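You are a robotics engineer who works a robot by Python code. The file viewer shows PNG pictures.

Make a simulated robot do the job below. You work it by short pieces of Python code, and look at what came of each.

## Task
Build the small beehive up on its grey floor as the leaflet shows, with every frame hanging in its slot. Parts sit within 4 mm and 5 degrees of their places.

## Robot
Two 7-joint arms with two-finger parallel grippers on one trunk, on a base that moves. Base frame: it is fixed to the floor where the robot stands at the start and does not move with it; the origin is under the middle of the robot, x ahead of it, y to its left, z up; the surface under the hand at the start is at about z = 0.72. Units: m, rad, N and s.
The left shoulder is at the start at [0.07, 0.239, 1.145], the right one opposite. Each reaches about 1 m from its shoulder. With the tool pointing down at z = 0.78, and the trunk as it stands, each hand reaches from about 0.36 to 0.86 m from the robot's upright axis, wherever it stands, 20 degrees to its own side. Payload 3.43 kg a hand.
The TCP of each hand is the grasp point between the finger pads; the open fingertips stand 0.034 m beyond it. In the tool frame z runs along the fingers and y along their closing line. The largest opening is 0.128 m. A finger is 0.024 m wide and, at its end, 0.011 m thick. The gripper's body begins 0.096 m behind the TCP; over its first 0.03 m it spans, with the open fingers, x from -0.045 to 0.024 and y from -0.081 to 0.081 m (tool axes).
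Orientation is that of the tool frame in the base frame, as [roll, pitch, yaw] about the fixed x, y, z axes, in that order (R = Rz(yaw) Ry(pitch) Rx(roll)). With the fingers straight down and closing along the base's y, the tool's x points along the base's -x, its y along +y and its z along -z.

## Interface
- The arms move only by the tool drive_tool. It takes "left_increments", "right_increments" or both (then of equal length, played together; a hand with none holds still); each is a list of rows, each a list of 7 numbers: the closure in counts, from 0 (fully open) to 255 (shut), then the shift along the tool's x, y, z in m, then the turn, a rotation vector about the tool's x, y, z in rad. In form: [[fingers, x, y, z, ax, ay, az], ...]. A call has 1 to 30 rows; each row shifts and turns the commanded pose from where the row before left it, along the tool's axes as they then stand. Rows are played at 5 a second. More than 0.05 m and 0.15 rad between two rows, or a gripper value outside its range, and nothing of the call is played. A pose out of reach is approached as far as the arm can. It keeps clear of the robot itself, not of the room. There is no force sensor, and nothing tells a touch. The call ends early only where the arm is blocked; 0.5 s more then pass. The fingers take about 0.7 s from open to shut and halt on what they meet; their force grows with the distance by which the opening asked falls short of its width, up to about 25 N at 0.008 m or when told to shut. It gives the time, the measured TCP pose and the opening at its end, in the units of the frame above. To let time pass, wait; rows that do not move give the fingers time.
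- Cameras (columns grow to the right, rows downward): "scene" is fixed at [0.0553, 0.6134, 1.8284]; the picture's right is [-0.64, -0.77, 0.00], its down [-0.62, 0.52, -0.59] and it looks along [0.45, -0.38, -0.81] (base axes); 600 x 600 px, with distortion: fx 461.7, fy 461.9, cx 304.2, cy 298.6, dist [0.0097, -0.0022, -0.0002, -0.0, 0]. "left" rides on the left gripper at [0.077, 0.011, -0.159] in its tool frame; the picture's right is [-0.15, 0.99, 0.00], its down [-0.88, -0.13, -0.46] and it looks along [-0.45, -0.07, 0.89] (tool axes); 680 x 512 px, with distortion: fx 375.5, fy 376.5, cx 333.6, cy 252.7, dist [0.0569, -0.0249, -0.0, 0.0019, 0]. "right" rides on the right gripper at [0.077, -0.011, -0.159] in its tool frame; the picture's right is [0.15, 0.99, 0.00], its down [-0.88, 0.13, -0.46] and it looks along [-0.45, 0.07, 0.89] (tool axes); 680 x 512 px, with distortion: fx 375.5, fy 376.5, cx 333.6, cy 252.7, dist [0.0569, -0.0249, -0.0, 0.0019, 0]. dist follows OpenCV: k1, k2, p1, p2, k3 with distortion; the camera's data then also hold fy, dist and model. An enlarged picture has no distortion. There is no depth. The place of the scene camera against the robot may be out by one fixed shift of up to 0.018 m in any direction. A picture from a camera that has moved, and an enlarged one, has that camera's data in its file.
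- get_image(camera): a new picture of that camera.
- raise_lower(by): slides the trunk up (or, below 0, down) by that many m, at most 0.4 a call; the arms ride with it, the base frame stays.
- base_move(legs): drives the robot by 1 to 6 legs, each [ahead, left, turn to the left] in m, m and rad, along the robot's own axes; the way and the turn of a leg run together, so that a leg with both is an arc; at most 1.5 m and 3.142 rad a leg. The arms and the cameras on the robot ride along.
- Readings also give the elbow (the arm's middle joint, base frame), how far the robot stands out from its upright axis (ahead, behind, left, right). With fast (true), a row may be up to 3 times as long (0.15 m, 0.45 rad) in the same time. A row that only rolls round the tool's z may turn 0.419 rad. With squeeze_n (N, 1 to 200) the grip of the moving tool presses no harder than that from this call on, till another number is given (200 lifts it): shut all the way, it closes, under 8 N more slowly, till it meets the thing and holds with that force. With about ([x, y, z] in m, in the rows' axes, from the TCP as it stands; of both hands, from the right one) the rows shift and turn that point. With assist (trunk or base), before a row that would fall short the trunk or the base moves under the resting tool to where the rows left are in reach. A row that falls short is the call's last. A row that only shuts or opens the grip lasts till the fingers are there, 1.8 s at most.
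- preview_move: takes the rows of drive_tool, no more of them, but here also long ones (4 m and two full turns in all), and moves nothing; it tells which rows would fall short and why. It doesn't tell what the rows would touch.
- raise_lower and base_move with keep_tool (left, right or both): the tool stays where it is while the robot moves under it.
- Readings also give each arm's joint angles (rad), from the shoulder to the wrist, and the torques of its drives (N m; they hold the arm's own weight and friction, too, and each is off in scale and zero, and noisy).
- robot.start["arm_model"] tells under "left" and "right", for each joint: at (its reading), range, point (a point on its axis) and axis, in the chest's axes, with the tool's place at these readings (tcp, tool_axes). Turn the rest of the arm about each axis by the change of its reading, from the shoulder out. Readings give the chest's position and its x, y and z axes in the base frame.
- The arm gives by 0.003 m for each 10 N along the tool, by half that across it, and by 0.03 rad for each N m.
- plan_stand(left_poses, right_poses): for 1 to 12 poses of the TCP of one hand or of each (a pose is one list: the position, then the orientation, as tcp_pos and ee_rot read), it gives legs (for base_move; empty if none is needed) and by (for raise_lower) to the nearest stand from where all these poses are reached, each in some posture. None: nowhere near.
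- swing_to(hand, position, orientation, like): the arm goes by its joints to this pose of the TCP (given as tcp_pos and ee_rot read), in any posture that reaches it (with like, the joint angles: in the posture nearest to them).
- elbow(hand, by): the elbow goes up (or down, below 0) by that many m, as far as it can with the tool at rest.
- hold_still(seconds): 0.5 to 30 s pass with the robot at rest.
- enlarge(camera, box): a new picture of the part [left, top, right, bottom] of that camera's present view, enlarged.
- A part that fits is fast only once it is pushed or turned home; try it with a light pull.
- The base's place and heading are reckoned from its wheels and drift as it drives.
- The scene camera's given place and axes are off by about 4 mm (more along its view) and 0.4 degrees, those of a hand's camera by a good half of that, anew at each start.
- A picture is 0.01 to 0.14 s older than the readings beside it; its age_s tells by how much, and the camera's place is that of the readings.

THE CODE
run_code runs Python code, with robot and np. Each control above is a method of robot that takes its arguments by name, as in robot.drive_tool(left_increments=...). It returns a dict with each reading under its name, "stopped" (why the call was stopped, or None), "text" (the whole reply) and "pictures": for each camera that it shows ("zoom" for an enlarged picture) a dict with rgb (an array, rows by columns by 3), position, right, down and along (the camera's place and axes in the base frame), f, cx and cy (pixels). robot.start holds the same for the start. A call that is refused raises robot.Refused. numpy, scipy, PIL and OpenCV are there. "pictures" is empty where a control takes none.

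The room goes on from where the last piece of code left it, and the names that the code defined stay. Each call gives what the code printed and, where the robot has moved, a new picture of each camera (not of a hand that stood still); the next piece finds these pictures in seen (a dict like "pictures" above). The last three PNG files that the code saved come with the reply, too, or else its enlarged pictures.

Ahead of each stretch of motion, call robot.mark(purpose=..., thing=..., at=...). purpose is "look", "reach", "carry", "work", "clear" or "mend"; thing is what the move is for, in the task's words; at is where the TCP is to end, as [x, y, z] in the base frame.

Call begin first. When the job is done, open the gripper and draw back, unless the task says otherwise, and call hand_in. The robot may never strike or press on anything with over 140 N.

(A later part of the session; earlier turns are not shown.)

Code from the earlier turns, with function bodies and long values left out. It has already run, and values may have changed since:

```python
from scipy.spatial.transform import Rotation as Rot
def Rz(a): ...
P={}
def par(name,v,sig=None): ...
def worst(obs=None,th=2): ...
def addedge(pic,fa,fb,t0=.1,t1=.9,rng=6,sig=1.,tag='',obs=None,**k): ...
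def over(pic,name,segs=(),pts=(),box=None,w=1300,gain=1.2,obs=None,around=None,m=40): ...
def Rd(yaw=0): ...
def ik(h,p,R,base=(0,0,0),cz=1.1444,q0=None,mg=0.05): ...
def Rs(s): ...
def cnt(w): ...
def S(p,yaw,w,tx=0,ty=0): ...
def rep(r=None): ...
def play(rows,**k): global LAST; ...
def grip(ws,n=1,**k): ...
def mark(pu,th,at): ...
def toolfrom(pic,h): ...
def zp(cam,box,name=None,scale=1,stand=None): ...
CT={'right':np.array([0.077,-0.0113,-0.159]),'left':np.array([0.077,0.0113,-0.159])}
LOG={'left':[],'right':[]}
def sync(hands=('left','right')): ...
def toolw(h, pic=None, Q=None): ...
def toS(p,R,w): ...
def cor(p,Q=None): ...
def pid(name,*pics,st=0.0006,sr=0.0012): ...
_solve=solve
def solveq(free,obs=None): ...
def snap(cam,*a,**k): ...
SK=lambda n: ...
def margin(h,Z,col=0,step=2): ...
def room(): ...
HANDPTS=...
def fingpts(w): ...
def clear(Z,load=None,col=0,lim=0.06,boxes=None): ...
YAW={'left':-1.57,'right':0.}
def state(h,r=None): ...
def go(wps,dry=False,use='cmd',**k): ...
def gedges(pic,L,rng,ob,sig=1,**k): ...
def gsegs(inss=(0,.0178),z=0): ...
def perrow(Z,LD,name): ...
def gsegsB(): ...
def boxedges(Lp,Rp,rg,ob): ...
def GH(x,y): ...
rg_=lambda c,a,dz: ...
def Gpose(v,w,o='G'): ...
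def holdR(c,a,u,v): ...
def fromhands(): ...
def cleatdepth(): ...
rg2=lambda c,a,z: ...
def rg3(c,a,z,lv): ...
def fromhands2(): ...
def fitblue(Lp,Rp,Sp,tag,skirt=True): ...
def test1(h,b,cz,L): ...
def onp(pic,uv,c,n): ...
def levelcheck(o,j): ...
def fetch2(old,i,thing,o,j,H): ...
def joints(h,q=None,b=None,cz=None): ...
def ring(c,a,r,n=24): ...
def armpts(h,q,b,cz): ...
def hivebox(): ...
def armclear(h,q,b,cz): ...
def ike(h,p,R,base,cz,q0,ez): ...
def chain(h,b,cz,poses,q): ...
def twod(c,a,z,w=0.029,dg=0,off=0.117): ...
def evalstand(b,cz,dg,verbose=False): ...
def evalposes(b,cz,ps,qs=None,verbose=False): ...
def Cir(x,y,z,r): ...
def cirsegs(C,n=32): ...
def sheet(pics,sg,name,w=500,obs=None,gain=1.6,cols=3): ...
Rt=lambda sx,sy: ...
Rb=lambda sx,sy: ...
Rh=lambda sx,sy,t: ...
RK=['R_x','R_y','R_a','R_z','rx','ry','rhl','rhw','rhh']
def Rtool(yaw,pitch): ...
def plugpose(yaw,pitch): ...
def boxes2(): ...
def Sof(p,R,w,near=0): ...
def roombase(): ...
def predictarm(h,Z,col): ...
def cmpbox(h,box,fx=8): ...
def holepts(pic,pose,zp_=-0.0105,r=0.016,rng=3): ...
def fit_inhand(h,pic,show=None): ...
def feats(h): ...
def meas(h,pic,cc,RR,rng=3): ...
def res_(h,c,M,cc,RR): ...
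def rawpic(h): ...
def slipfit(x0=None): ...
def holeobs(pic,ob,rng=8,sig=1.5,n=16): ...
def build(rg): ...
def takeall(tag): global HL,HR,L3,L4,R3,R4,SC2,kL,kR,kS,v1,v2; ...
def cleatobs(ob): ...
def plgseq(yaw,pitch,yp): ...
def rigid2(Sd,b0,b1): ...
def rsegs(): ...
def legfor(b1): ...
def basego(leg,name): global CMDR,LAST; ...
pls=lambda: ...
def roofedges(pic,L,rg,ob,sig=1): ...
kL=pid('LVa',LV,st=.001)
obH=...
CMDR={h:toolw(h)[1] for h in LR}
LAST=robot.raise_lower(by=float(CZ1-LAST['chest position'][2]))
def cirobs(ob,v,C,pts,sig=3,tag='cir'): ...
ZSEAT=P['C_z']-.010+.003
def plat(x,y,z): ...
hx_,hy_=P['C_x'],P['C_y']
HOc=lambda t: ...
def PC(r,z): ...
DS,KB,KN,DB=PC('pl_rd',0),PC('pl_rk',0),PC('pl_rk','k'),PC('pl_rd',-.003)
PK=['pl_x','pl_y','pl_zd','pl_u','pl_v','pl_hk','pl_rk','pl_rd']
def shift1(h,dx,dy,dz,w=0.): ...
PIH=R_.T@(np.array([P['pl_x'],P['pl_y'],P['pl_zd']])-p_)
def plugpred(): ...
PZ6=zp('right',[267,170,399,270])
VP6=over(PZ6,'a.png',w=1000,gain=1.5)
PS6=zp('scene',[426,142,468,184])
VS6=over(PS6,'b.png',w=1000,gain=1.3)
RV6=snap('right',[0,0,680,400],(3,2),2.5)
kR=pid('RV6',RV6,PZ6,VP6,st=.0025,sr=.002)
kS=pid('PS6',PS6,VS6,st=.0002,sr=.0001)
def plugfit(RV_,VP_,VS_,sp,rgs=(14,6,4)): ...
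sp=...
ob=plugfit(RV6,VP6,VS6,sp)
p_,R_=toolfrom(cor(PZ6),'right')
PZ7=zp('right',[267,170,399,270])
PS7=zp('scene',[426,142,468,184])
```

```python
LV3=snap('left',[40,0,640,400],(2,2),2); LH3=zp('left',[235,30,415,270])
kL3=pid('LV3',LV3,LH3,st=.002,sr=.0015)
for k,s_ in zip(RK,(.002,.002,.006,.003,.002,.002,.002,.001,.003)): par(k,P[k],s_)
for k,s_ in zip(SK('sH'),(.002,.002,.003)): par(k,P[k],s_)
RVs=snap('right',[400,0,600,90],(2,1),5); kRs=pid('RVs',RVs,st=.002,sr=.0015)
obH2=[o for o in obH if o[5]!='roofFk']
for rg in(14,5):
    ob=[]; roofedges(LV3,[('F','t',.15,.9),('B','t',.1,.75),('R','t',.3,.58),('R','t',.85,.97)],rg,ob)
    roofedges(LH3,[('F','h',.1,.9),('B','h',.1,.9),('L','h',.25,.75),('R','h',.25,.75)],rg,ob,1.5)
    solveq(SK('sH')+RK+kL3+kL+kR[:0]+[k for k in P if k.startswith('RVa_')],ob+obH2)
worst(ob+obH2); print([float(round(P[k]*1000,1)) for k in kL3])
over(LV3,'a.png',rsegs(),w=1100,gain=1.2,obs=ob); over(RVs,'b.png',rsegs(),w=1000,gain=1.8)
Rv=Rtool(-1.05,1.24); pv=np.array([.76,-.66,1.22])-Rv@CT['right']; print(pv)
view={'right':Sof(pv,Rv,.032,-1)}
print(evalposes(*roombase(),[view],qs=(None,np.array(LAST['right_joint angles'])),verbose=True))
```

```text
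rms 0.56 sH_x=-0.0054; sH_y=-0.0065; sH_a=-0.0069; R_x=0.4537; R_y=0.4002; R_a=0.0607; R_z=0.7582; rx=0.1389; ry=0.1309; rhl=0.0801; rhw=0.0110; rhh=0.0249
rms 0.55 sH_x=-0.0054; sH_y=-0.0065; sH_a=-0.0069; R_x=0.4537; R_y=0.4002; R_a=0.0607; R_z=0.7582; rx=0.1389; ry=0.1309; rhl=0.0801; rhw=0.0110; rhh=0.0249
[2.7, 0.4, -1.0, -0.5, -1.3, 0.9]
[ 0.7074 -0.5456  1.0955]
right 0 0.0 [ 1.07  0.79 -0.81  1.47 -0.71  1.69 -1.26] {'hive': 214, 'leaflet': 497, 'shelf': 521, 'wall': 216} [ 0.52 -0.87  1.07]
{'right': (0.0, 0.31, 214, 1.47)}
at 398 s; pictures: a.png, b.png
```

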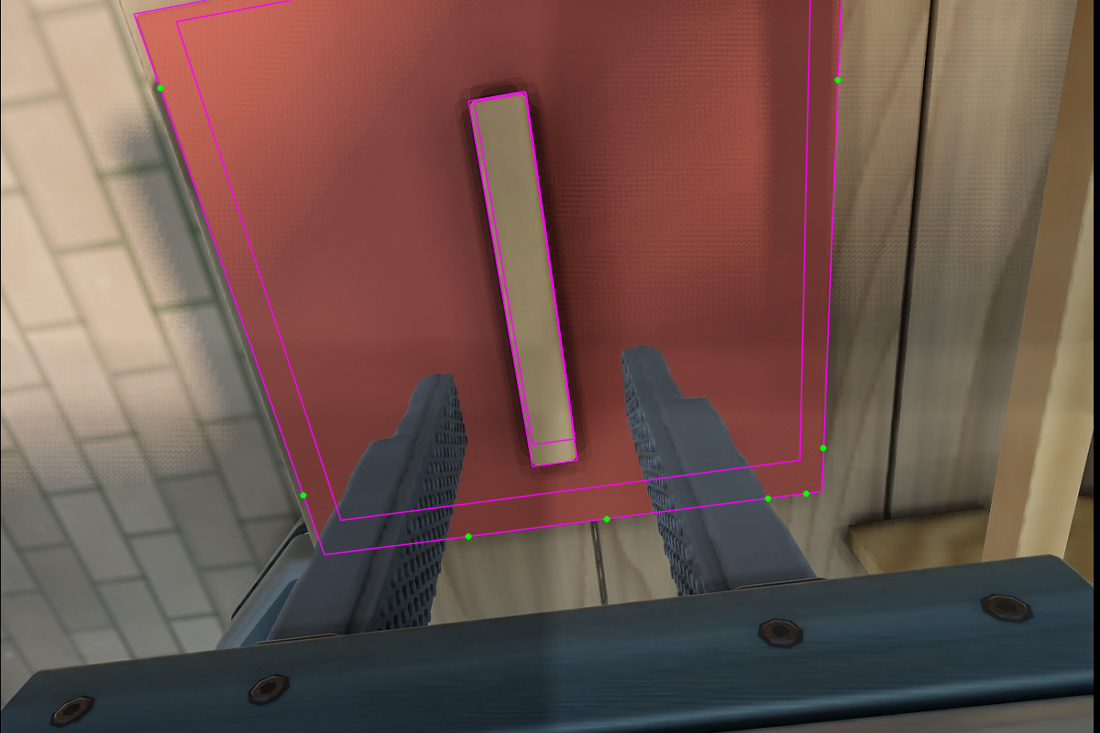

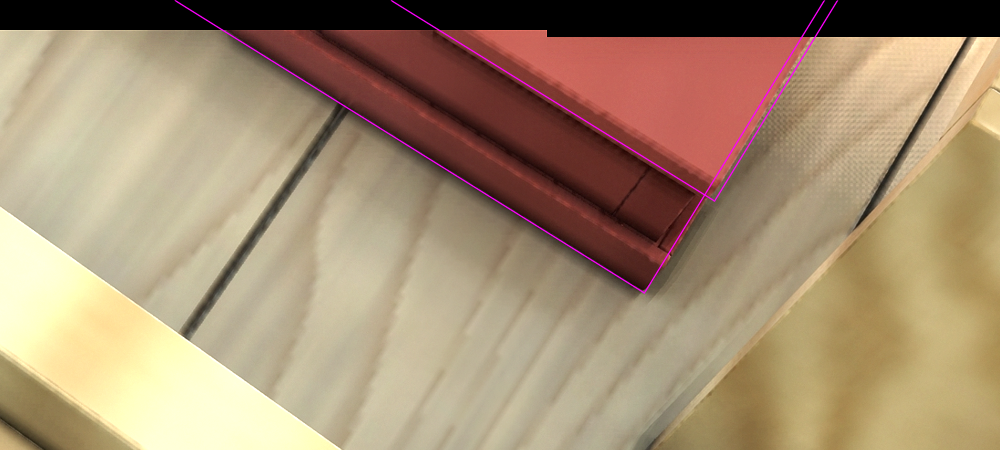

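```python
VRs=over(RVs,'b.png',w=1000,gain=1.8)
obS=[]
def L_(ob,v,fa,fb,pts,sig,tag=''): ob.append((v,'l',(lambda Q:[fa(Q),fb(Q)]),np.array(pts,float),sig,tag))
L_(obS,VRs,Rt(-1,-1),Rt(1,-1),[(468,34),(705,180)],1.2,'top'); L_(obS,VRs,Rb(-1,-1),Rb(1,-1),[(230,34),(640,288)],1.5,'bot'); L_(obS,VRs,Rt(1,-1),Rt(1,1),[(722,175),(800,42)],2,'topB')
par('R_z',.761,.003); par('rx',.138,.003); par('ry',.130,.003)
solveq(SK('sH')+RK+kL3+kL+kRs+[k for k in P if k.startswith('RVa_')],ob+obH2+obS); worst(ob+obH2+obS); offL=np.array([P['LV3_t'+a] for a in 'xyz']); print(offL)
ZG=P['R_z']+.0025+.034; yR=P['R_a']-np.pi/2
gR=S([P['R_x']-.002,P['R_y']+.0005,ZG],yR,.036)
mark('clear','plug',pv)
Rc=toolw('right')[1]; play({'right':[[cnt(.032),*(Rc.T@[0,0,.002]),0,0,0]]}); grip({'right':.032}); sync(('right',))
assert LAST['right_grip_width']>.029
s=shift1('right',*(-Rc[:,2]*.035+[0,0,.02]),w=.032)
w=[(s,0.02,0.025),({'right':view['right'],'left':S(gR[:3]+[0,0,.04],yR,.04)},0.04,0)]
rows,Z=go(w,dry=True); clear(Z[2:],None,1,.1,boxes=boxes2()); print(predictarm('right',Z,1))
```

```text
rms 0.7 sH_x=-0.0055; sH_y=-0.0066; sH_a=-0.0069; R_x=0.4530; R_y=0.4003; R_a=0.0607; R_z=0.7608; rx=0.1384; ry=0.1301; rhl=0.0800; rhw=0.0110; rhh=0.0242
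scene roofFb [2.6 2.5]
[ 0.0022 -0.001  -0.    ]
{'right': 0.0321}
11 rows; every row is in reach
9 rows; clearance: fingers-hive 25@6, fingers-cleat 72@5, hand-hive 99@3
({'hive': 165, 'leaflet': 375, 'shelf': 406, 'wall': 216}, array([ 0.52, -0.87,  1.09]), np.float64(0.0), array([ 1.11,  0.81, -0.88,  1.47, -0.68,  1.67, -1.29]))
at 399 s; pictures: scene, right, b.png
```

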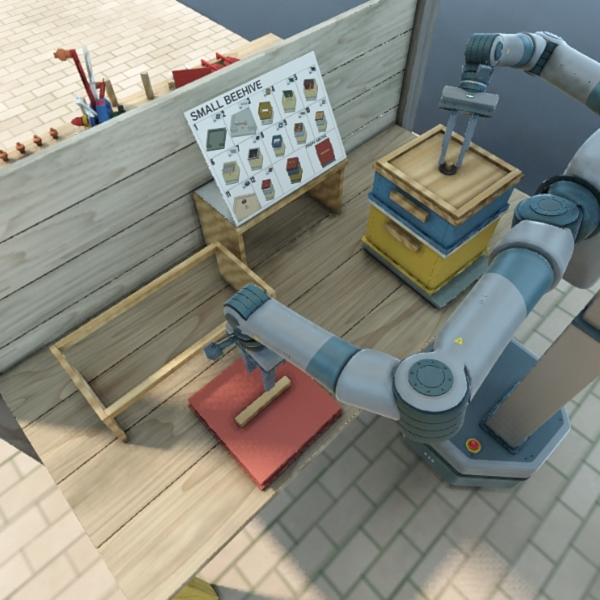

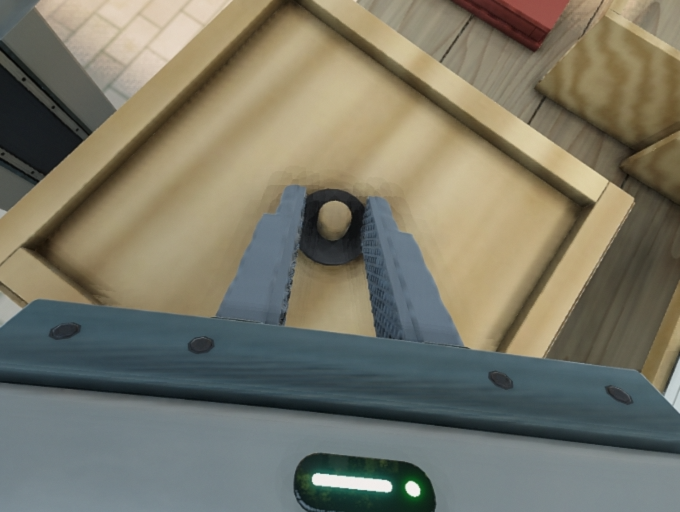

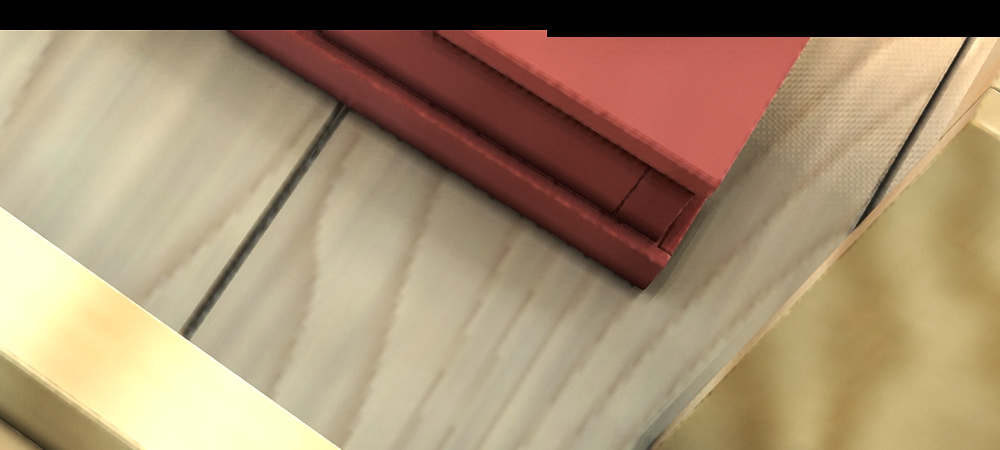

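```python
s=shift1('right',*(-Rc[:,2]*.035+[0,0,.025]),w=.032)
w=[(s,0.02,0.025),({'right':view['right'],'left':S(gR[:3]+[0,0,.04],yR,.04)},0.04,0)]
go(w); rep()
LV4=snap('left',[0,0,680,400],(2,2),2); LH4=zp('left',[225,0,445,330]); RV8=snap('right',[0,0,680,345],(3,2),2.5); PS8=zp('scene',[426,142,468,184])
over(LV4,'a.png',rsegs(),w=1100,gain=1.2); over(RV8,'b.png',gsegs()+pls(),w=1400,gain=1.3); over(PS8,'c.png',pls()+cirsegs(DB),w=700,gain=1.3);
```

```text
11 rows left err [ 1.1 -0.6  1.5  0.3 -4.3 -2.4] w 0.0403
11 rows right err [-1.2  1.  -1.5 -3.2  2.5 -4.9] w 0.0321
left [ 0.4521  0.4003  0.8388 -1.5098 -0.0043 -0.0024] w 0.0403 q [ 1.25  1.77 -1.7   1.63  1.61 -1.12 -1.68] el [0.16 0.32 1.22]
right [ 0.7062 -0.5446  1.094  -1.0532  1.0781  0.612 ] w 0.0321 q [ 1.1   0.83 -0.87  1.5  -0.68  1.65 -1.28] el [ 0.53 -0.87  1.09]
t 401.9 base [0.1544, -0.3442, 0.033] chest [0.1591, -0.3435, 1.2055] stopped None
at 402 s; pictures: scene, right, left, a.png, b.png, c.png
```

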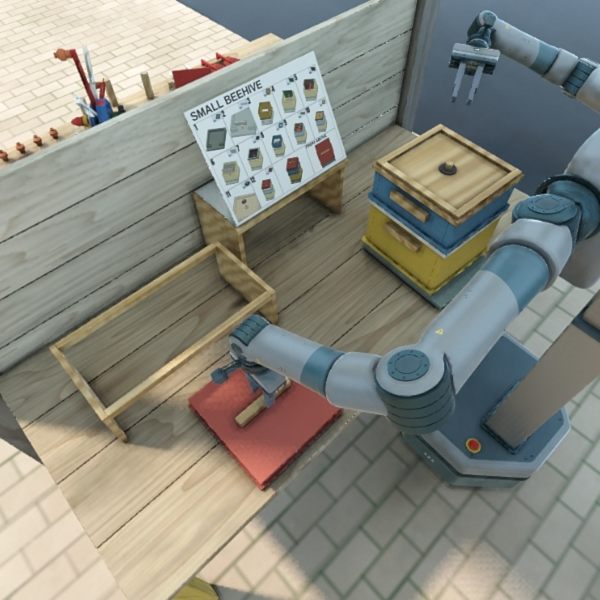

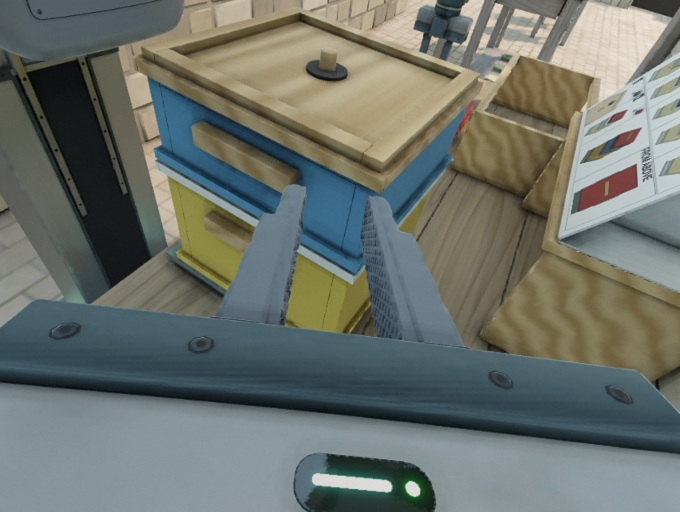

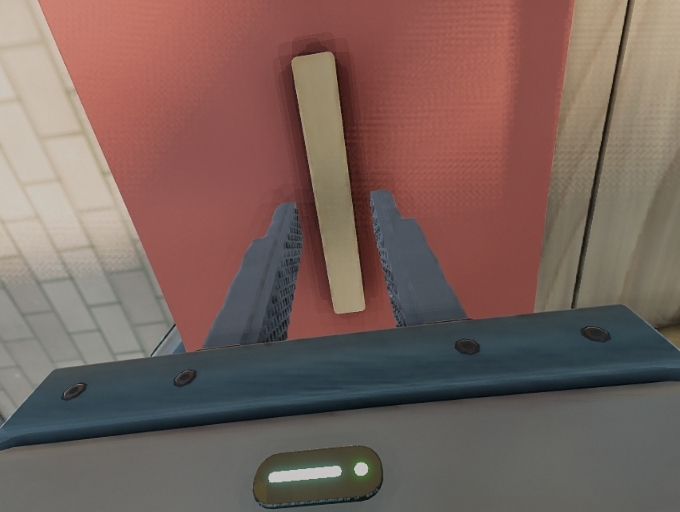

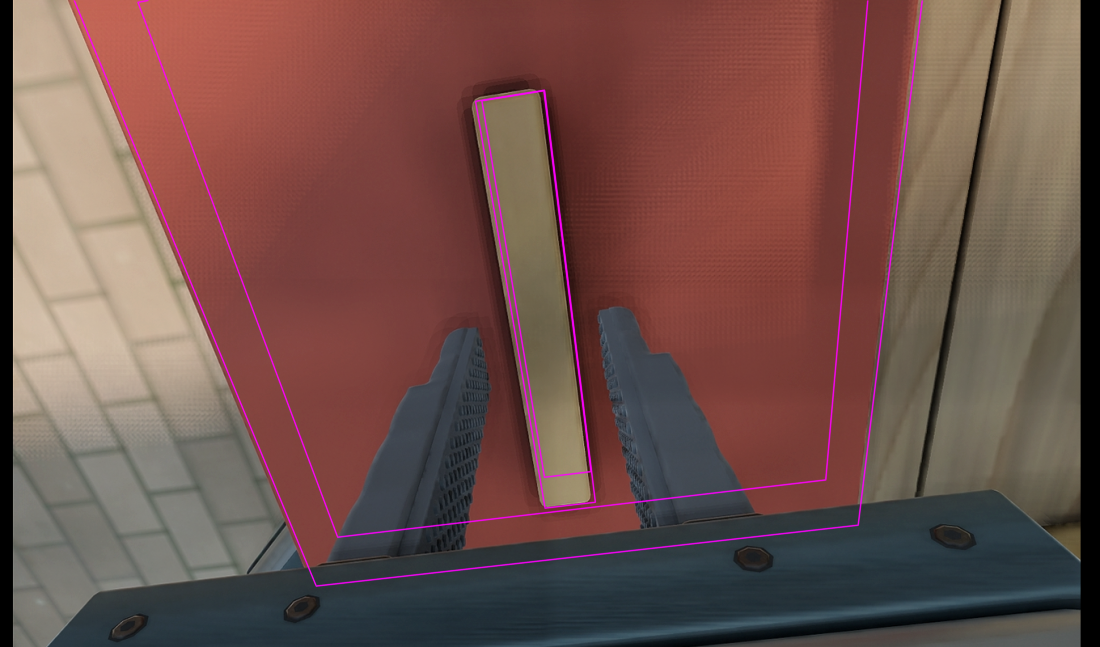

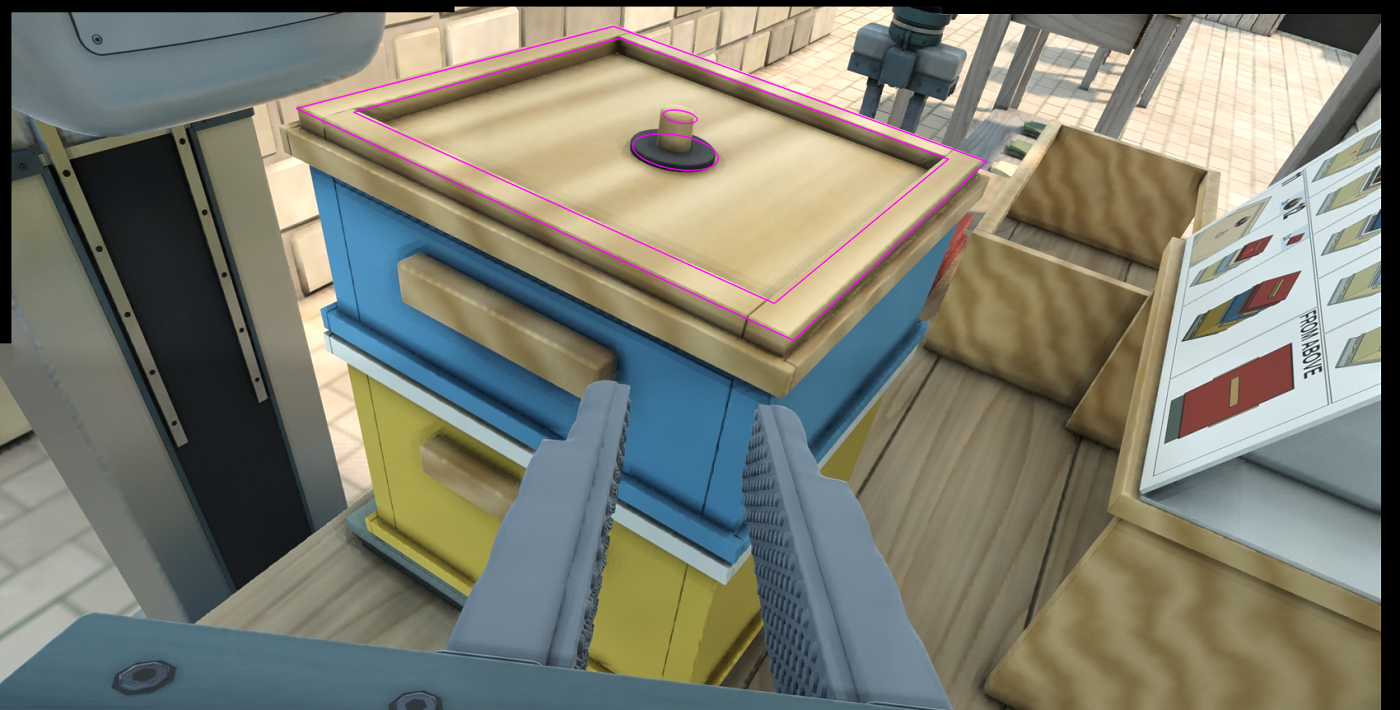

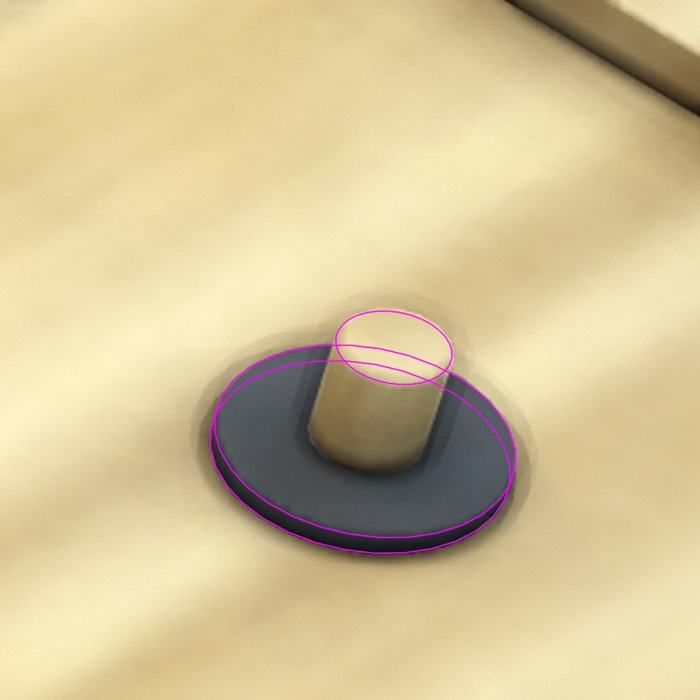

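```python
kL4=pid('LV4',LV4,LH4,st=.003,sr=.0015)
for rg in(10,4):
    ob=[]; roofedges(LV4,[('F','t',.15,.6),('B','t',.15,.6)],rg,ob); roofedges(LH4,[('F','h',.1,.9),('B','h',.1,.9),('L','h',.25,.75),('R','h',.25,.75)],rg,ob,1.5)
    solveq(kL4,ob)
worst(ob); print([float(round(P[k]*1000,1)) for k in kL4])
p_,R_=toolfrom(cor(LH4),'left'); d=np.array([P['R_x'],P['R_y'],ZG])-p_; print(d*1000)
err=np.array([1.1,-.6,1.5])/1000
T=S(state('left')[:3]+d+err*.5,yR,.034)
mark('reach','roof',T); go([({'left':T},0.014,0)])
LH5=zp('left',[225,0,465,340]); LV5=snap('left',[0,0,680,400],(2,2),2); kL5=pid('LV5',LV5,LH5,st=.003,sr=.0015)
for rg in(12,4):
    ob=[]; roofedges(LV5,[('F','t',.2,.6),('B','t',.2,.6)],rg,ob); roofedges(LH5,[('F','h',.62,.95),('B','h',.62,.95),('L','h',.25,.75)],rg,ob,1.5)
    solveq(kL5,ob)
p_,R_=toolfrom(cor(LH5),'left'); d=np.array([P['R_x'],P['R_y'],ZG])-p_; print('left to go mm',(d*1000).round(1),toS(p_,R_,0)[3:6]-[yR,0,0])
over(LV5,'a.png',rsegs(),w=1200,gain=1.2,obs=ob);
```

```text
rms 0.12 
rms 0.15 
[1.6, 0.1, -1.0, -0.3, -0.6, 0.1]
[  0.2138  -0.1009 -44.0018]
4 rows left err [-0.9 -0.7  3.5 -0.5  0.2 -0.3] w 0.0341
rms 0.21 
rms 0.22 
left to go mm [ 0.4  0.4 -5.1] [ 0.0031  0.0014 -0.0008]
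at 403 s; pictures: scene, left, a.png
```

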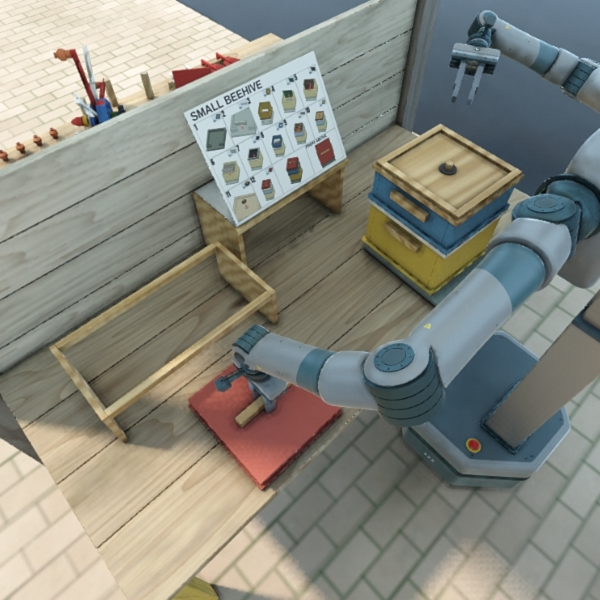

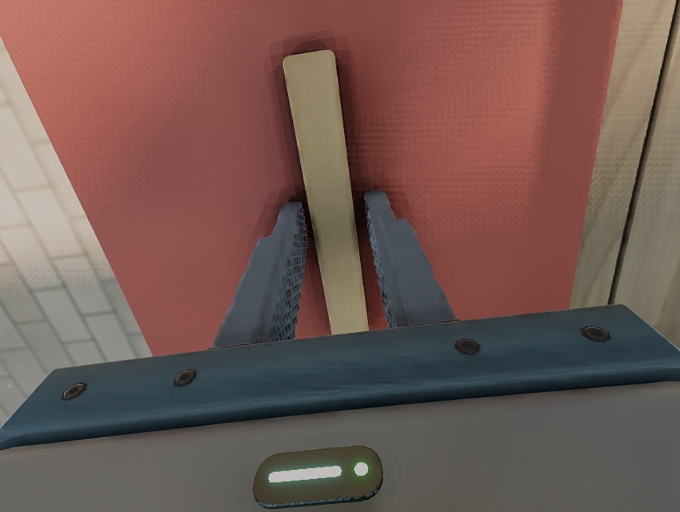

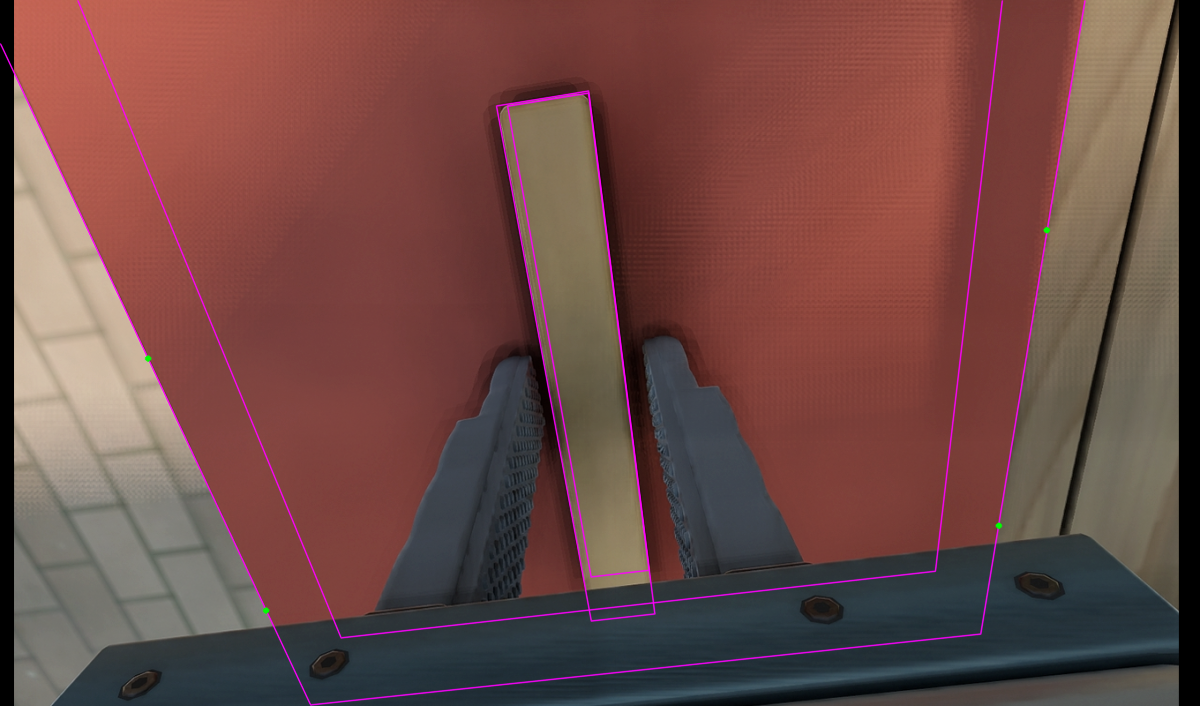

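```python
play({'left':[[cnt(.034),0,0,.0045,0,0,0]]}); grip({'left':0}); sync(('left',))
def roofinhand(tag):
    global LH6,LV6
    LH6=zp('left',[225,0,465,340]); LV6=snap('left',[0,0,680,400],(2,2),2); p,R=toolfrom(cor(LH6),'left')
    for k,s_ in zip(('x','y','z','u','v','w'),(.004,.004,.006,.03,.03,.02)): par('ih_'+k,P.get('ih_'+k,0),s_) if 'ih_'+k not in P else None
    F=lambda x,y,z:(lambda Q:p+R@(Rd(-np.pi/2).T@(Rot.from_rotvec([Q['ih_u'],Q['ih_v'],Q['ih_w']]).as_matrix()@np.array([x,y,z])+[Q['ih_x'],Q['ih_y'],Q['ih_z']-.0365])))
    rx,ry,a,b,hh=[P[k] for k in('rx','ry','rhw','rhl','rhh')]
    for rg in(12,4):
        ob=[]
        addedge(LV6,F(-rx,-ry,0),F(-rx,ry,0),.25,.55,rg,1,'F',ob); addedge(LV6,F(rx,-ry,0),F(rx,ry,0),.2,.7,rg,1,'B',ob)
        addedge(LH6,F(-a,-b,hh),F(-a,b,hh),.66,.95,rg,1.5,'hF',ob); addedge(LH6,F(a,-b,hh),F(a,b,hh),.66,.95,rg,1.5,'hB',ob); addedge(LH6,F(-a,b,hh),F(a,b,hh),.25,.75,rg,1.5,'hL',ob)
        _solve(['ih_'+k for k in 'xyzuvw'],ob,verbose=False)
    print(tag,'roof in hand mm,mrad',[float(round(P['ih_'+k]*1000,1)) for k in 'xyzuvw'],'w',LAST['left_grip_width'],len(ob))
    return Rd(-np.pi/2).T@np.array([P['ih_x'],P['ih_y'],P['ih_z']-.0365]),Rd(-np.pi/2).T@Rot.from_rotvec([P['ih_u'],P['ih_v'],P['ih_w']]).as_matrix()
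RIH=roofinhand('gripped'); print(LAST['left_joint torques'])
assert .019<LAST['left_grip_width']<.024
mark('carry','roof',[P['C_x'],P['C_y'],1.133])
go([(shift1('left',0,0,.004),0.004,0),(shift1('left',0,0,.03),0.012,0)])
RIH=roofinhand('lifted'); print(LAST['left_joint torques']); rep()
```

```text
{'left': 0.0218}
no edge left F
gripped roof in hand mm,mrad [0.9, 0.4, -5.1, -1.8, 2.4, -3.3] w 0.0218 5
[0.43, 2.54, 2.46, 1.31, 1.1, 0.26, 0.02]
4 rows left err [ 1.5 -1.  -8.4 -1.  -0.2  0.8] w 0.0218
lifted roof in hand mm,mrad [0.9, 0.4, -5.1, -1.1, 1.3, -2.2] w 0.0218 5
[6.03, 11.4, 10.9, -0.97, 0.04, 0.04, 0.04]
left [ 0.454   0.3982  0.8207 -1.5112 -0.0002  0.0007] w 0.0218 q [ 1.21  1.74 -1.71  1.62  1.61 -1.07 -1.67] el [0.17 0.32 1.22]
right [ 0.7062 -0.5446  1.094  -1.0532  1.0781  0.612 ] w 0.0321 q [ 1.1   0.83 -0.87  1.5  -0.67  1.65 -1.28] el [ 0.53 -0.87  1.09]
t 405.5 base [0.1545, -0.3442, 0.031] chest [0.1591, -0.3411, 1.206] stopped None
at 406 s; pictures: scene, left, 1330_zoom.png, 1331_zoom.png, 1332_zoom.png
```

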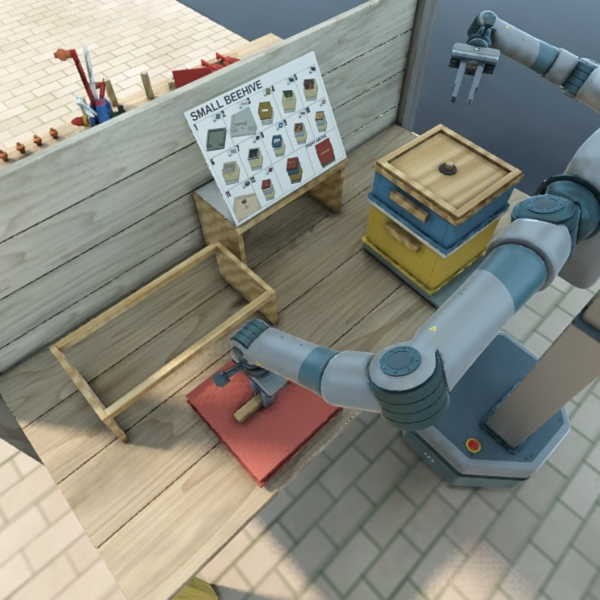

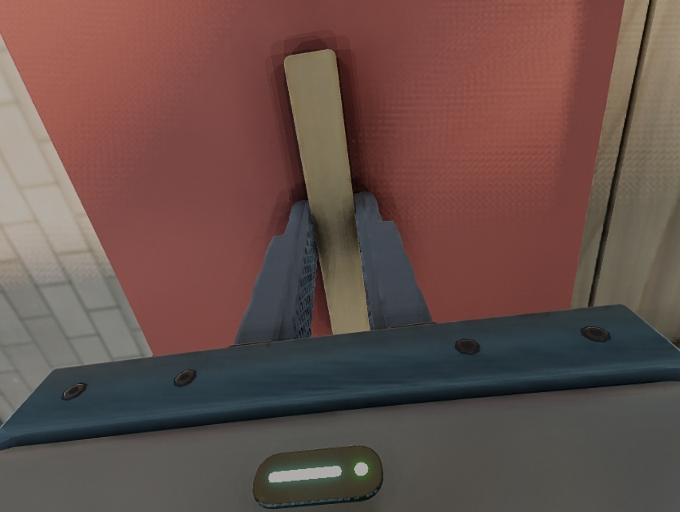

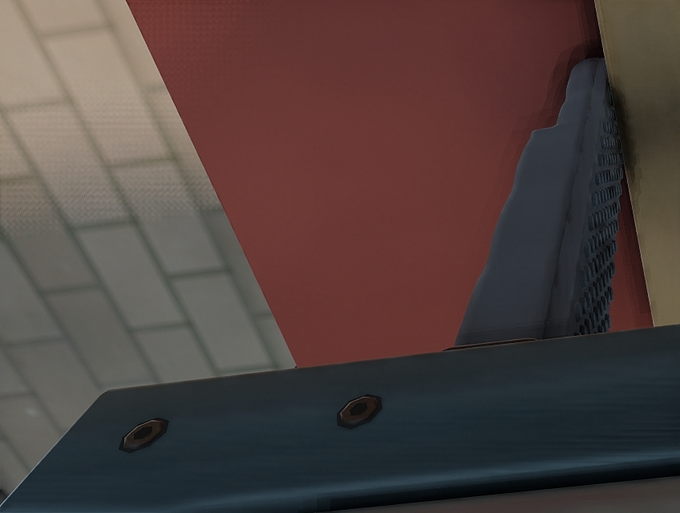

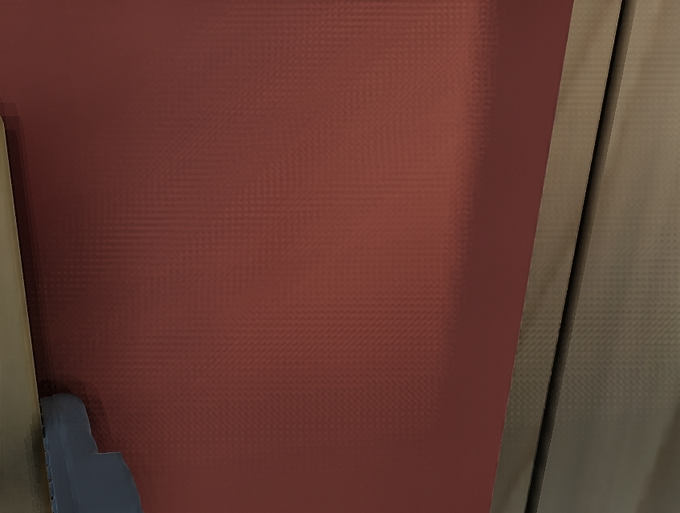

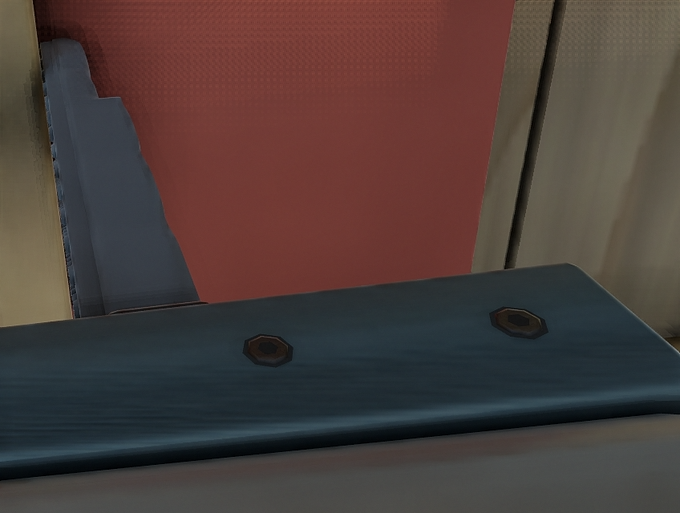

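```python
for l in LOG['left'][-6:]: print(l[6:9].round(4),(l[:3]*1000).round(1))
z=zp('scene',[235,370,295,430]); 
pL,RL=toolw('left'); cR_=pL+RL@RIH[0]; RRf=RL@RIH[1]; print(cR_,Rot.from_matrix(RRf).as_rotvec())
over(z,'a.png',w=1000,gain=1.5)
LDR=np.array([RIH[0]+RIH[1]@[x,y,zz] for zz in(0,-.022,-.045) for t in np.linspace(-1,1,15) for x,y in((t*.141,.133),(t*.141,-.133),(.141,t*.133),(-.141,t*.133))])
LDR=np.r_[LDR,[RIH[0]+RIH[1]@[x,y,-.045] for x in np.linspace(-.12,.12,7) for y in np.linspace(-.12,.12,7)]]
HR_=P['R_z']-P['zt']; ZRS=P['C_z']+HR_-.007; print('seated roof top',ZRS)
def roofat(x,y,z,a):
    R=Rz(a)@RIH[1].T; s=Sof(np.array([x,y,z])-R@RIH[0],R,0.,-1.5); return {'left':s}
w=[(roofat(.455,.395,.93,.06),0.03,0.06),(roofat(.49,.2,1.15,.04),0.04,0.12),(roofat(.54,-.22,1.165,0),0.04,0.05),(roofat(P['C_x']-.002,P['C_y']+.001,1.15,P['C_a']),0.03,0.015),(roofat(P['C_x']-.002,P['C_y']+.001,ZRS+.024,P['C_a']),0.015,0)]
rows,Z=go(w,dry=True); HIVETOP=1.071
clear(Z,LDR,0,.15,boxes=[b for b in room() if b[3] not in('roof','stack')]); print(perrow(Z,LDR,'hive')); print(predictarm('left',Z,0),margin('left',Z)); HIVETOP=P['C_z']
# the load against the robot's own body and arms
b,cz=roombase(); q=np.array(LAST['left_joint angles']); pr,rr,_=armpts('right',np.array(LAST['right_joint angles']),b,cz); hr=np.r_[HANDPTS,fingpts(.032)]@toolw('right')[1].T+toolw('right')[0]; out=[]
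for s in Z:
    q,e,el=ik('left',s[:3],Rs(s),b,cz,q0=q,mg=.03); pl,rl,_=armpts('left',q,b,cz); Wp=LDR@Rs(s).T+s[:3]
    loc=(Wp-[b[0],b[1],0])@Rz(b[2]); dch=np.hypot(np.maximum(loc[:,0]-.16,0),np.maximum(abs(loc[:,1])-.2,0)).min()
    out.append([(np.linalg.norm(Wp[:,None]-pl[None],axis=2)-rl).min(),(np.linalg.norm(Wp[:,None]-pr[None],axis=2)-rr).min(),np.linalg.norm(Wp[:,None]-hr[None],axis=2).min(),dch])
print('own arm, right arm, right hand, chest',(np.min(out,0)*1000).round())
```

```text
[0.4586 0.4035 1.13  ] [-0.   0.1  2.4]
[0.456  0.4044 0.9224] [0.4 1.8 0.9]
[0.4524 0.4089 0.8388] [0.7 0.8 1.5]
[0.4523 0.4079 0.7991] [ 0.5 -0.5 -0.5]
[0.4528 0.4079 0.7992] [ 0.6 -0.6 -0.4]
[0.4543 0.4069 0.8207] [0.3 0.6 0.8]
[0.4549 0.3987 0.7791] [-0.0012  0.002   0.0574]
seated roof top 1.0957509381676316
28 rows; left hand would fall short: row 24, 25, 26 (row 24: joint 2 at its end (1 is at the shoulder); short by 0.007 m and 0.0 rad; another posture of the arm reaches the last pose; with assist the robot looks for a place from which the rows are in reach)
28 rows; clearance: hand-rack 92@0, fingers-rack 143@0, fingers-table 69@0, load-rack 22@5, load-table 16@0, load-hive 4@28, fingers-hive 56@28
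[412. 412. 411. 410. 409. 404. 392. 369. 343. 317. 291. 262. 231. 197. 161. 126.  90.  58.  42.  43.  44.  46.  47.  47.  44.  39.  29.  15.   4.]
({'hive': 171, 'leaflet': 391, 'shelf': 386, 'wall': 454}, array([0.53, 0.12, 1.39]), np.float64(44.0), array([-1.05,  2.54,  1.57,  2.26,  2.08, -1.36,  0.05])) (np.float64(0.03), np.float64(49.9), np.float64(1.22), array([-1.05,  2.54,  1.57,  2.27,  2.08, -1.34,  0.05]))
own arm, right arm, right hand, chest [ 99. 190.  81.  73.]
at 406 s; pictures: scene, a.png
```

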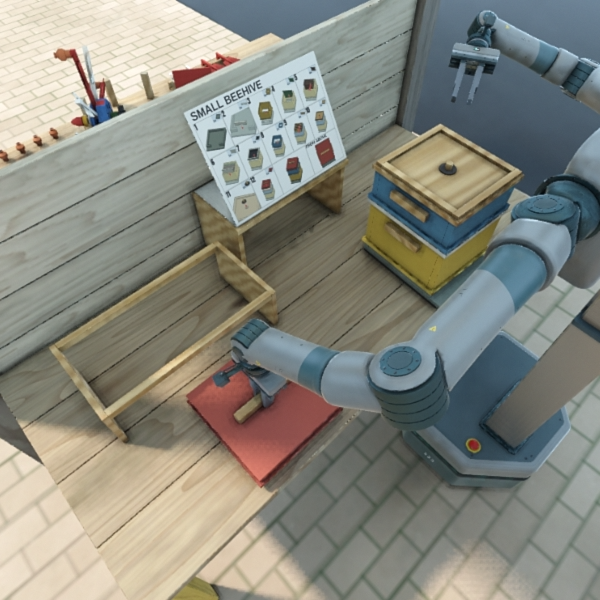

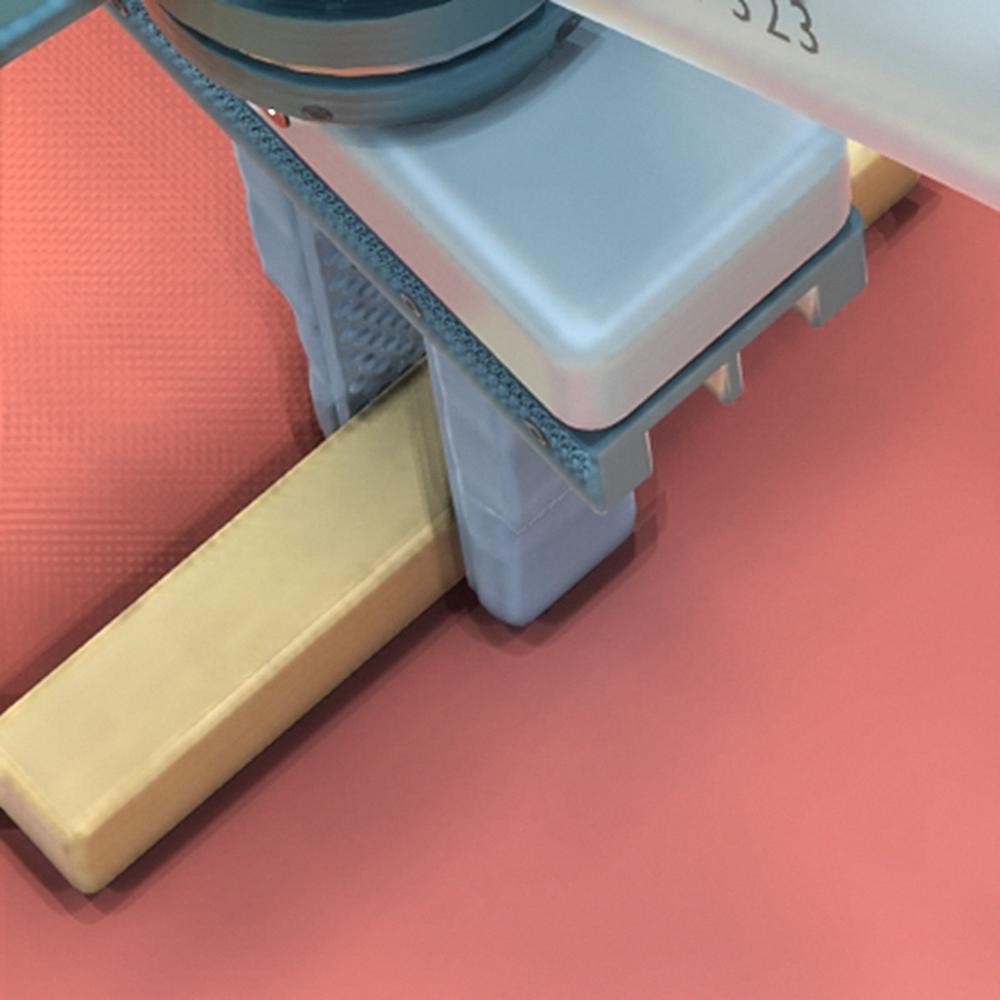

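```python
HIVETOP=1.071
BX=[b for b in room() if b[3] not in('roof','stack')]
endw=[(roofat(P['C_x']-.002,P['C_y']+.001,1.15,P['C_a']),0.03,0.015),(roofat(P['C_x']-.002,P['C_y']+.001,ZRS+.026,P['C_a']),0.015,0)]
cands={}
for nm,pts in {'a':[(.445,.39,.86,.06),(.45,.15,.9,.04),(.5,.06,1.15,.02),(.535,-.2,1.16,0)],'b':[(.445,.39,.85,.06),(.47,.10,.93,.04),(.51,.04,1.15,.02),(.535,-.2,1.16,0)],'c':[(.445,.39,.9,.06),(.49,.22,.95,.04),(.52,.05,1.15,.02),(.535,-.2,1.16,0)],'d':[(.445,.39,.93,.06),(.52,.28,.97,.04),(.55,.05,1.15,.02),(.545,-.2,1.16,0)]}.items():
    w=[(roofat(*p),s_,b_) for p,s_,b_ in zip(pts,(.03,.04,.04,.04),(.05,.09,.07,.05))]+endw
    print(nm); rows,Z=go(w,dry=True); clear(Z,LDR,0,.1,boxes=BX); print(perrow(Z,LDR,'hive')); print(predictarm('left',Z,0),margin('left',Z,0,1)); cands[nm]=(w,rows,Z)
HIVETOP=P['C_z']
print(robot.preview_move(left_increments=cands['a'][1]['left'][:30])['text'])
```

```text
a
27 rows; every row is in reach
27 rows; clearance: hand-rack 92@0, fingers-table 69@0, load-rack 23@0, load-table 16@0, load-hive 6@27, fingers-hive 58@27
[412. 411. 407. 394. 364. 325. 286. 247. 210. 177. 152. 135. 122. 108.  95.  74.  51.  37.  38.  40.  41.  43.  42.  40.  37.  31.  17.   6.]
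({'hive': 157, 'leaflet': 350, 'shelf': 386, 'wall': 401}, array([0.58, 0.04, 1.37]), np.float64(0.0), array([ 1.96,  0.42, -1.41,  2.17,  2.05, -1.63,  0.2 ])) (np.float64(0.03), np.float64(0.0), np.float64(1.22), array([ 1.94,  0.39, -1.38,  2.17,  2.04, -1.64,  0.23]))
b
27 rows; every row is in reach
27 rows; clearance: hand-rack 92@0, fingers-table 69@0, load-rack 23@0, load-table 16@0, load-hive 6@27, fingers-hive 58@27
[412. 411. 405. 389. 356. 319. 281. 244. 206. 170. 137. 112.  95.  85.  75.  61.  42.  36.  38.  40.  41.  43.  42.  40.  37.  30.  16.   6.]
({'hive': 154, 'leaflet': 338, 'shelf': 385, 'wall': 392}, array([0.59, 0.04, 1.35]), np.float64(0.0), array([ 1.91,  0.41, -1.36,  2.17,  2.03, -1.67,  0.22])) (np.float64(0.03), np.float64(0.0), np.float64(1.21), array([ 1.91,  0.38, -1.34,  2.17,  2.03, -1.68,  0.24]))
c
27 rows; every row is in reach
27 rows; clearance: hand-rack 92@0, fingers-table 69@0, load-rack 14@7, load-table 16@0, load-hive 6@27, fingers-hive 58@27
[412. 411. 409. 407. 400. 379. 344. 307. 271. 238. 207. 180. 155. 130. 104.  76.  49.  37.  38.  40.  41.  43.  42.  40.  37.  31.  17.   6.]
({'hive': 158, 'leaflet': 352, 'shelf': 386, 'wall': 402}, array([0.58, 0.04, 1.37]), np.float64(0.0), array([ 1.96,  0.42, -1.41,  2.17,  2.05, -1.62,  0.2 ])) (np.float64(0.03), np.float64(0.0), np.float64(1.22), array([ 1.95,  0.39, -1.39,  2.17,  2.05, -1.63,  0.22]))
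d
28 rows; every row is in reach
28 rows; clearance: hand-rack 92@0, fingers-table 69@0, load-rack 22@6, load-table 16@0, load-hive 6@28, fingers-hive 58@28
[412. 411. 410. 408. 407. 401. 384. 354. 322. 290. 259. 228. 197. 167. 137. 106.  75.  48.  37.  38.  40.  41.  43.  42.  40.  37.  30.  16.   6.]
({'hive': 158, 'leaflet': 354, 'shelf': 386, 'wall': 404}, array([0.58, 0.04, 1.37]), np.float64(0.0), array([ 1.97,  0.42, -1.42,  2.17,  2.05, -1.61,  0.19])) (np.float64(0.03), np.float64(0.0), np.float64(1.22), array([ 1.96,  0.39, -1.4 ,  2.17,  2.05, -1.62,  0.22]))
every row is in reach
at 406 s; pictures: scene
```

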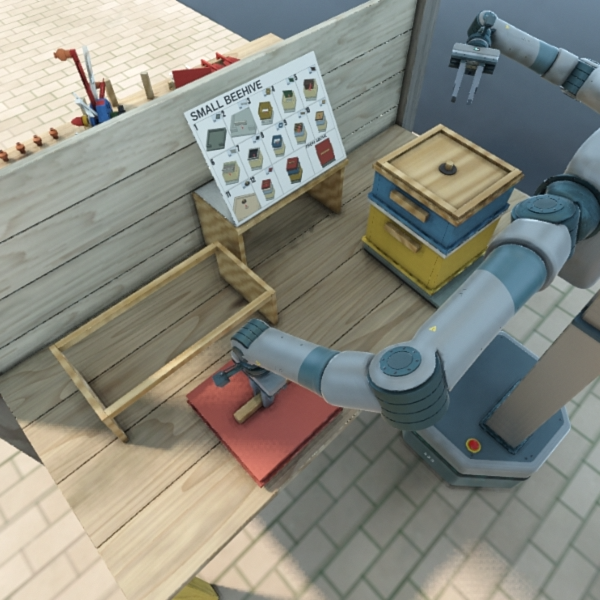

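```python
HIVETOP=1.071
def chk(pts,bl=(.05,.09,.08,.05)):
    w=[(roofat(*p),s_,b_) for p,s_,b_ in zip(pts,(.03,.038,.038,.038),bl)]+endw
    rows,Z=go(w,dry=True); clear(Z,LDR,0,.1,boxes=BX); print(perrow(Z,LDR,'hive'),perrow(Z,LDR,'rack')[:14])
    b,cz=roombase(); q=np.array(LAST['left_joint angles']); out=[]; Qs=[]
    for s in Z:
        q,e,el=ik('left',s[:3],Rs(s),b,cz,q0=q,mg=.03); Qs.append(q); pl,rl,_=armpts('left',q,b,cz); Wp=LDR@Rs(s).T+s[:3]
        loc=(Wp-[b[0],b[1],0])@Rz(b[2]); dch=np.hypot(np.maximum(loc[:,0]-.16,0),np.maximum(abs(loc[:,1])-.2,0)).min()
        out.append([(np.linalg.norm(Wp[:,None]-pl[None],axis=2)-rl).min(),(np.linalg.norm(Wp[:,None]-pr[None],axis=2)-rr).min(),np.linalg.norm(Wp[:,None]-hr[None],axis=2).min(),dch])
    Qs=np.array(Qs); print('own arm, right arm, right hand, chest',(np.min(out,0)*1000).round(),'q min',Qs.min(0).round(2),'max',Qs.max(0).round(2),'step',np.abs(np.diff(Qs,axis=0)).max(0).round(2)); return w
wE=chk([(.44,.385,.87,.06),(.455,.19,.95,.04),(.59,.07,1.14,.02),(.57,-.18,1.16,0)])
wF=chk([(.44,.385,.87,.06),(.45,.24,.96,.04),(.61,.09,1.13,.02),(.59,-.15,1.16,0)])
HIVETOP=P['C_z']
```

```text
28 rows; every row is in reach
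28 rows; clearance: hand-rack 92@0, fingers-table 69@0, load-rack 23@0, load-table 16@0, load-hive 6@28, fingers-hive 58@28
[412. 410. 406. 398. 378. 345. 311. 276. 243. 213. 188. 167. 149. 132. 114.  91.  63.  37.  32.  35.  38.  41.  42.  41.  39.  36.  31.  17.   6.] [ 23.  25.  30.  34.  37.  37.  36.  35.  34.  43.  62.  88. 115. 142.]
own arm, right arm, right hand, chest [ 80. 191.  82.  91.] q min [ 1.21  0.41 -1.71  1.6   1.58 -1.98 -1.68] max [ 1.97  1.87 -1.1   2.27  2.1  -1.08  0.21] step [0.16 0.09 0.13 0.11 0.05 0.09 0.1 ]
29 rows; every row is in reach
29 rows; clearance: hand-rack 92@0, fingers-table 69@0, load-rack 23@0, load-table 16@0, load-hive 6@29, fingers-hive 58@29
[412. 410. 406. 399. 383. 355. 324. 294. 265. 239. 215. 195. 174. 155. 134. 108.  77.  46.  27.  31.  36.  40.  42.  41.  40.  38.  36.  30.  16.   6.] [ 23.  25.  30.  34.  37.  37.  36.  36.  45.  61.  82. 105. 128. 150.]
own arm, right arm, right hand, chest [ 86. 191.  82.  91.] q min [ 1.21  0.41 -1.71  1.6   1.6  -1.98 -1.68] max [ 1.96  1.88 -1.08  2.17  2.09 -1.08  0.21] step [0.15 0.1  0.11 0.1  0.04 0.08 0.1 ]
at 406 s; pictures: scene
```

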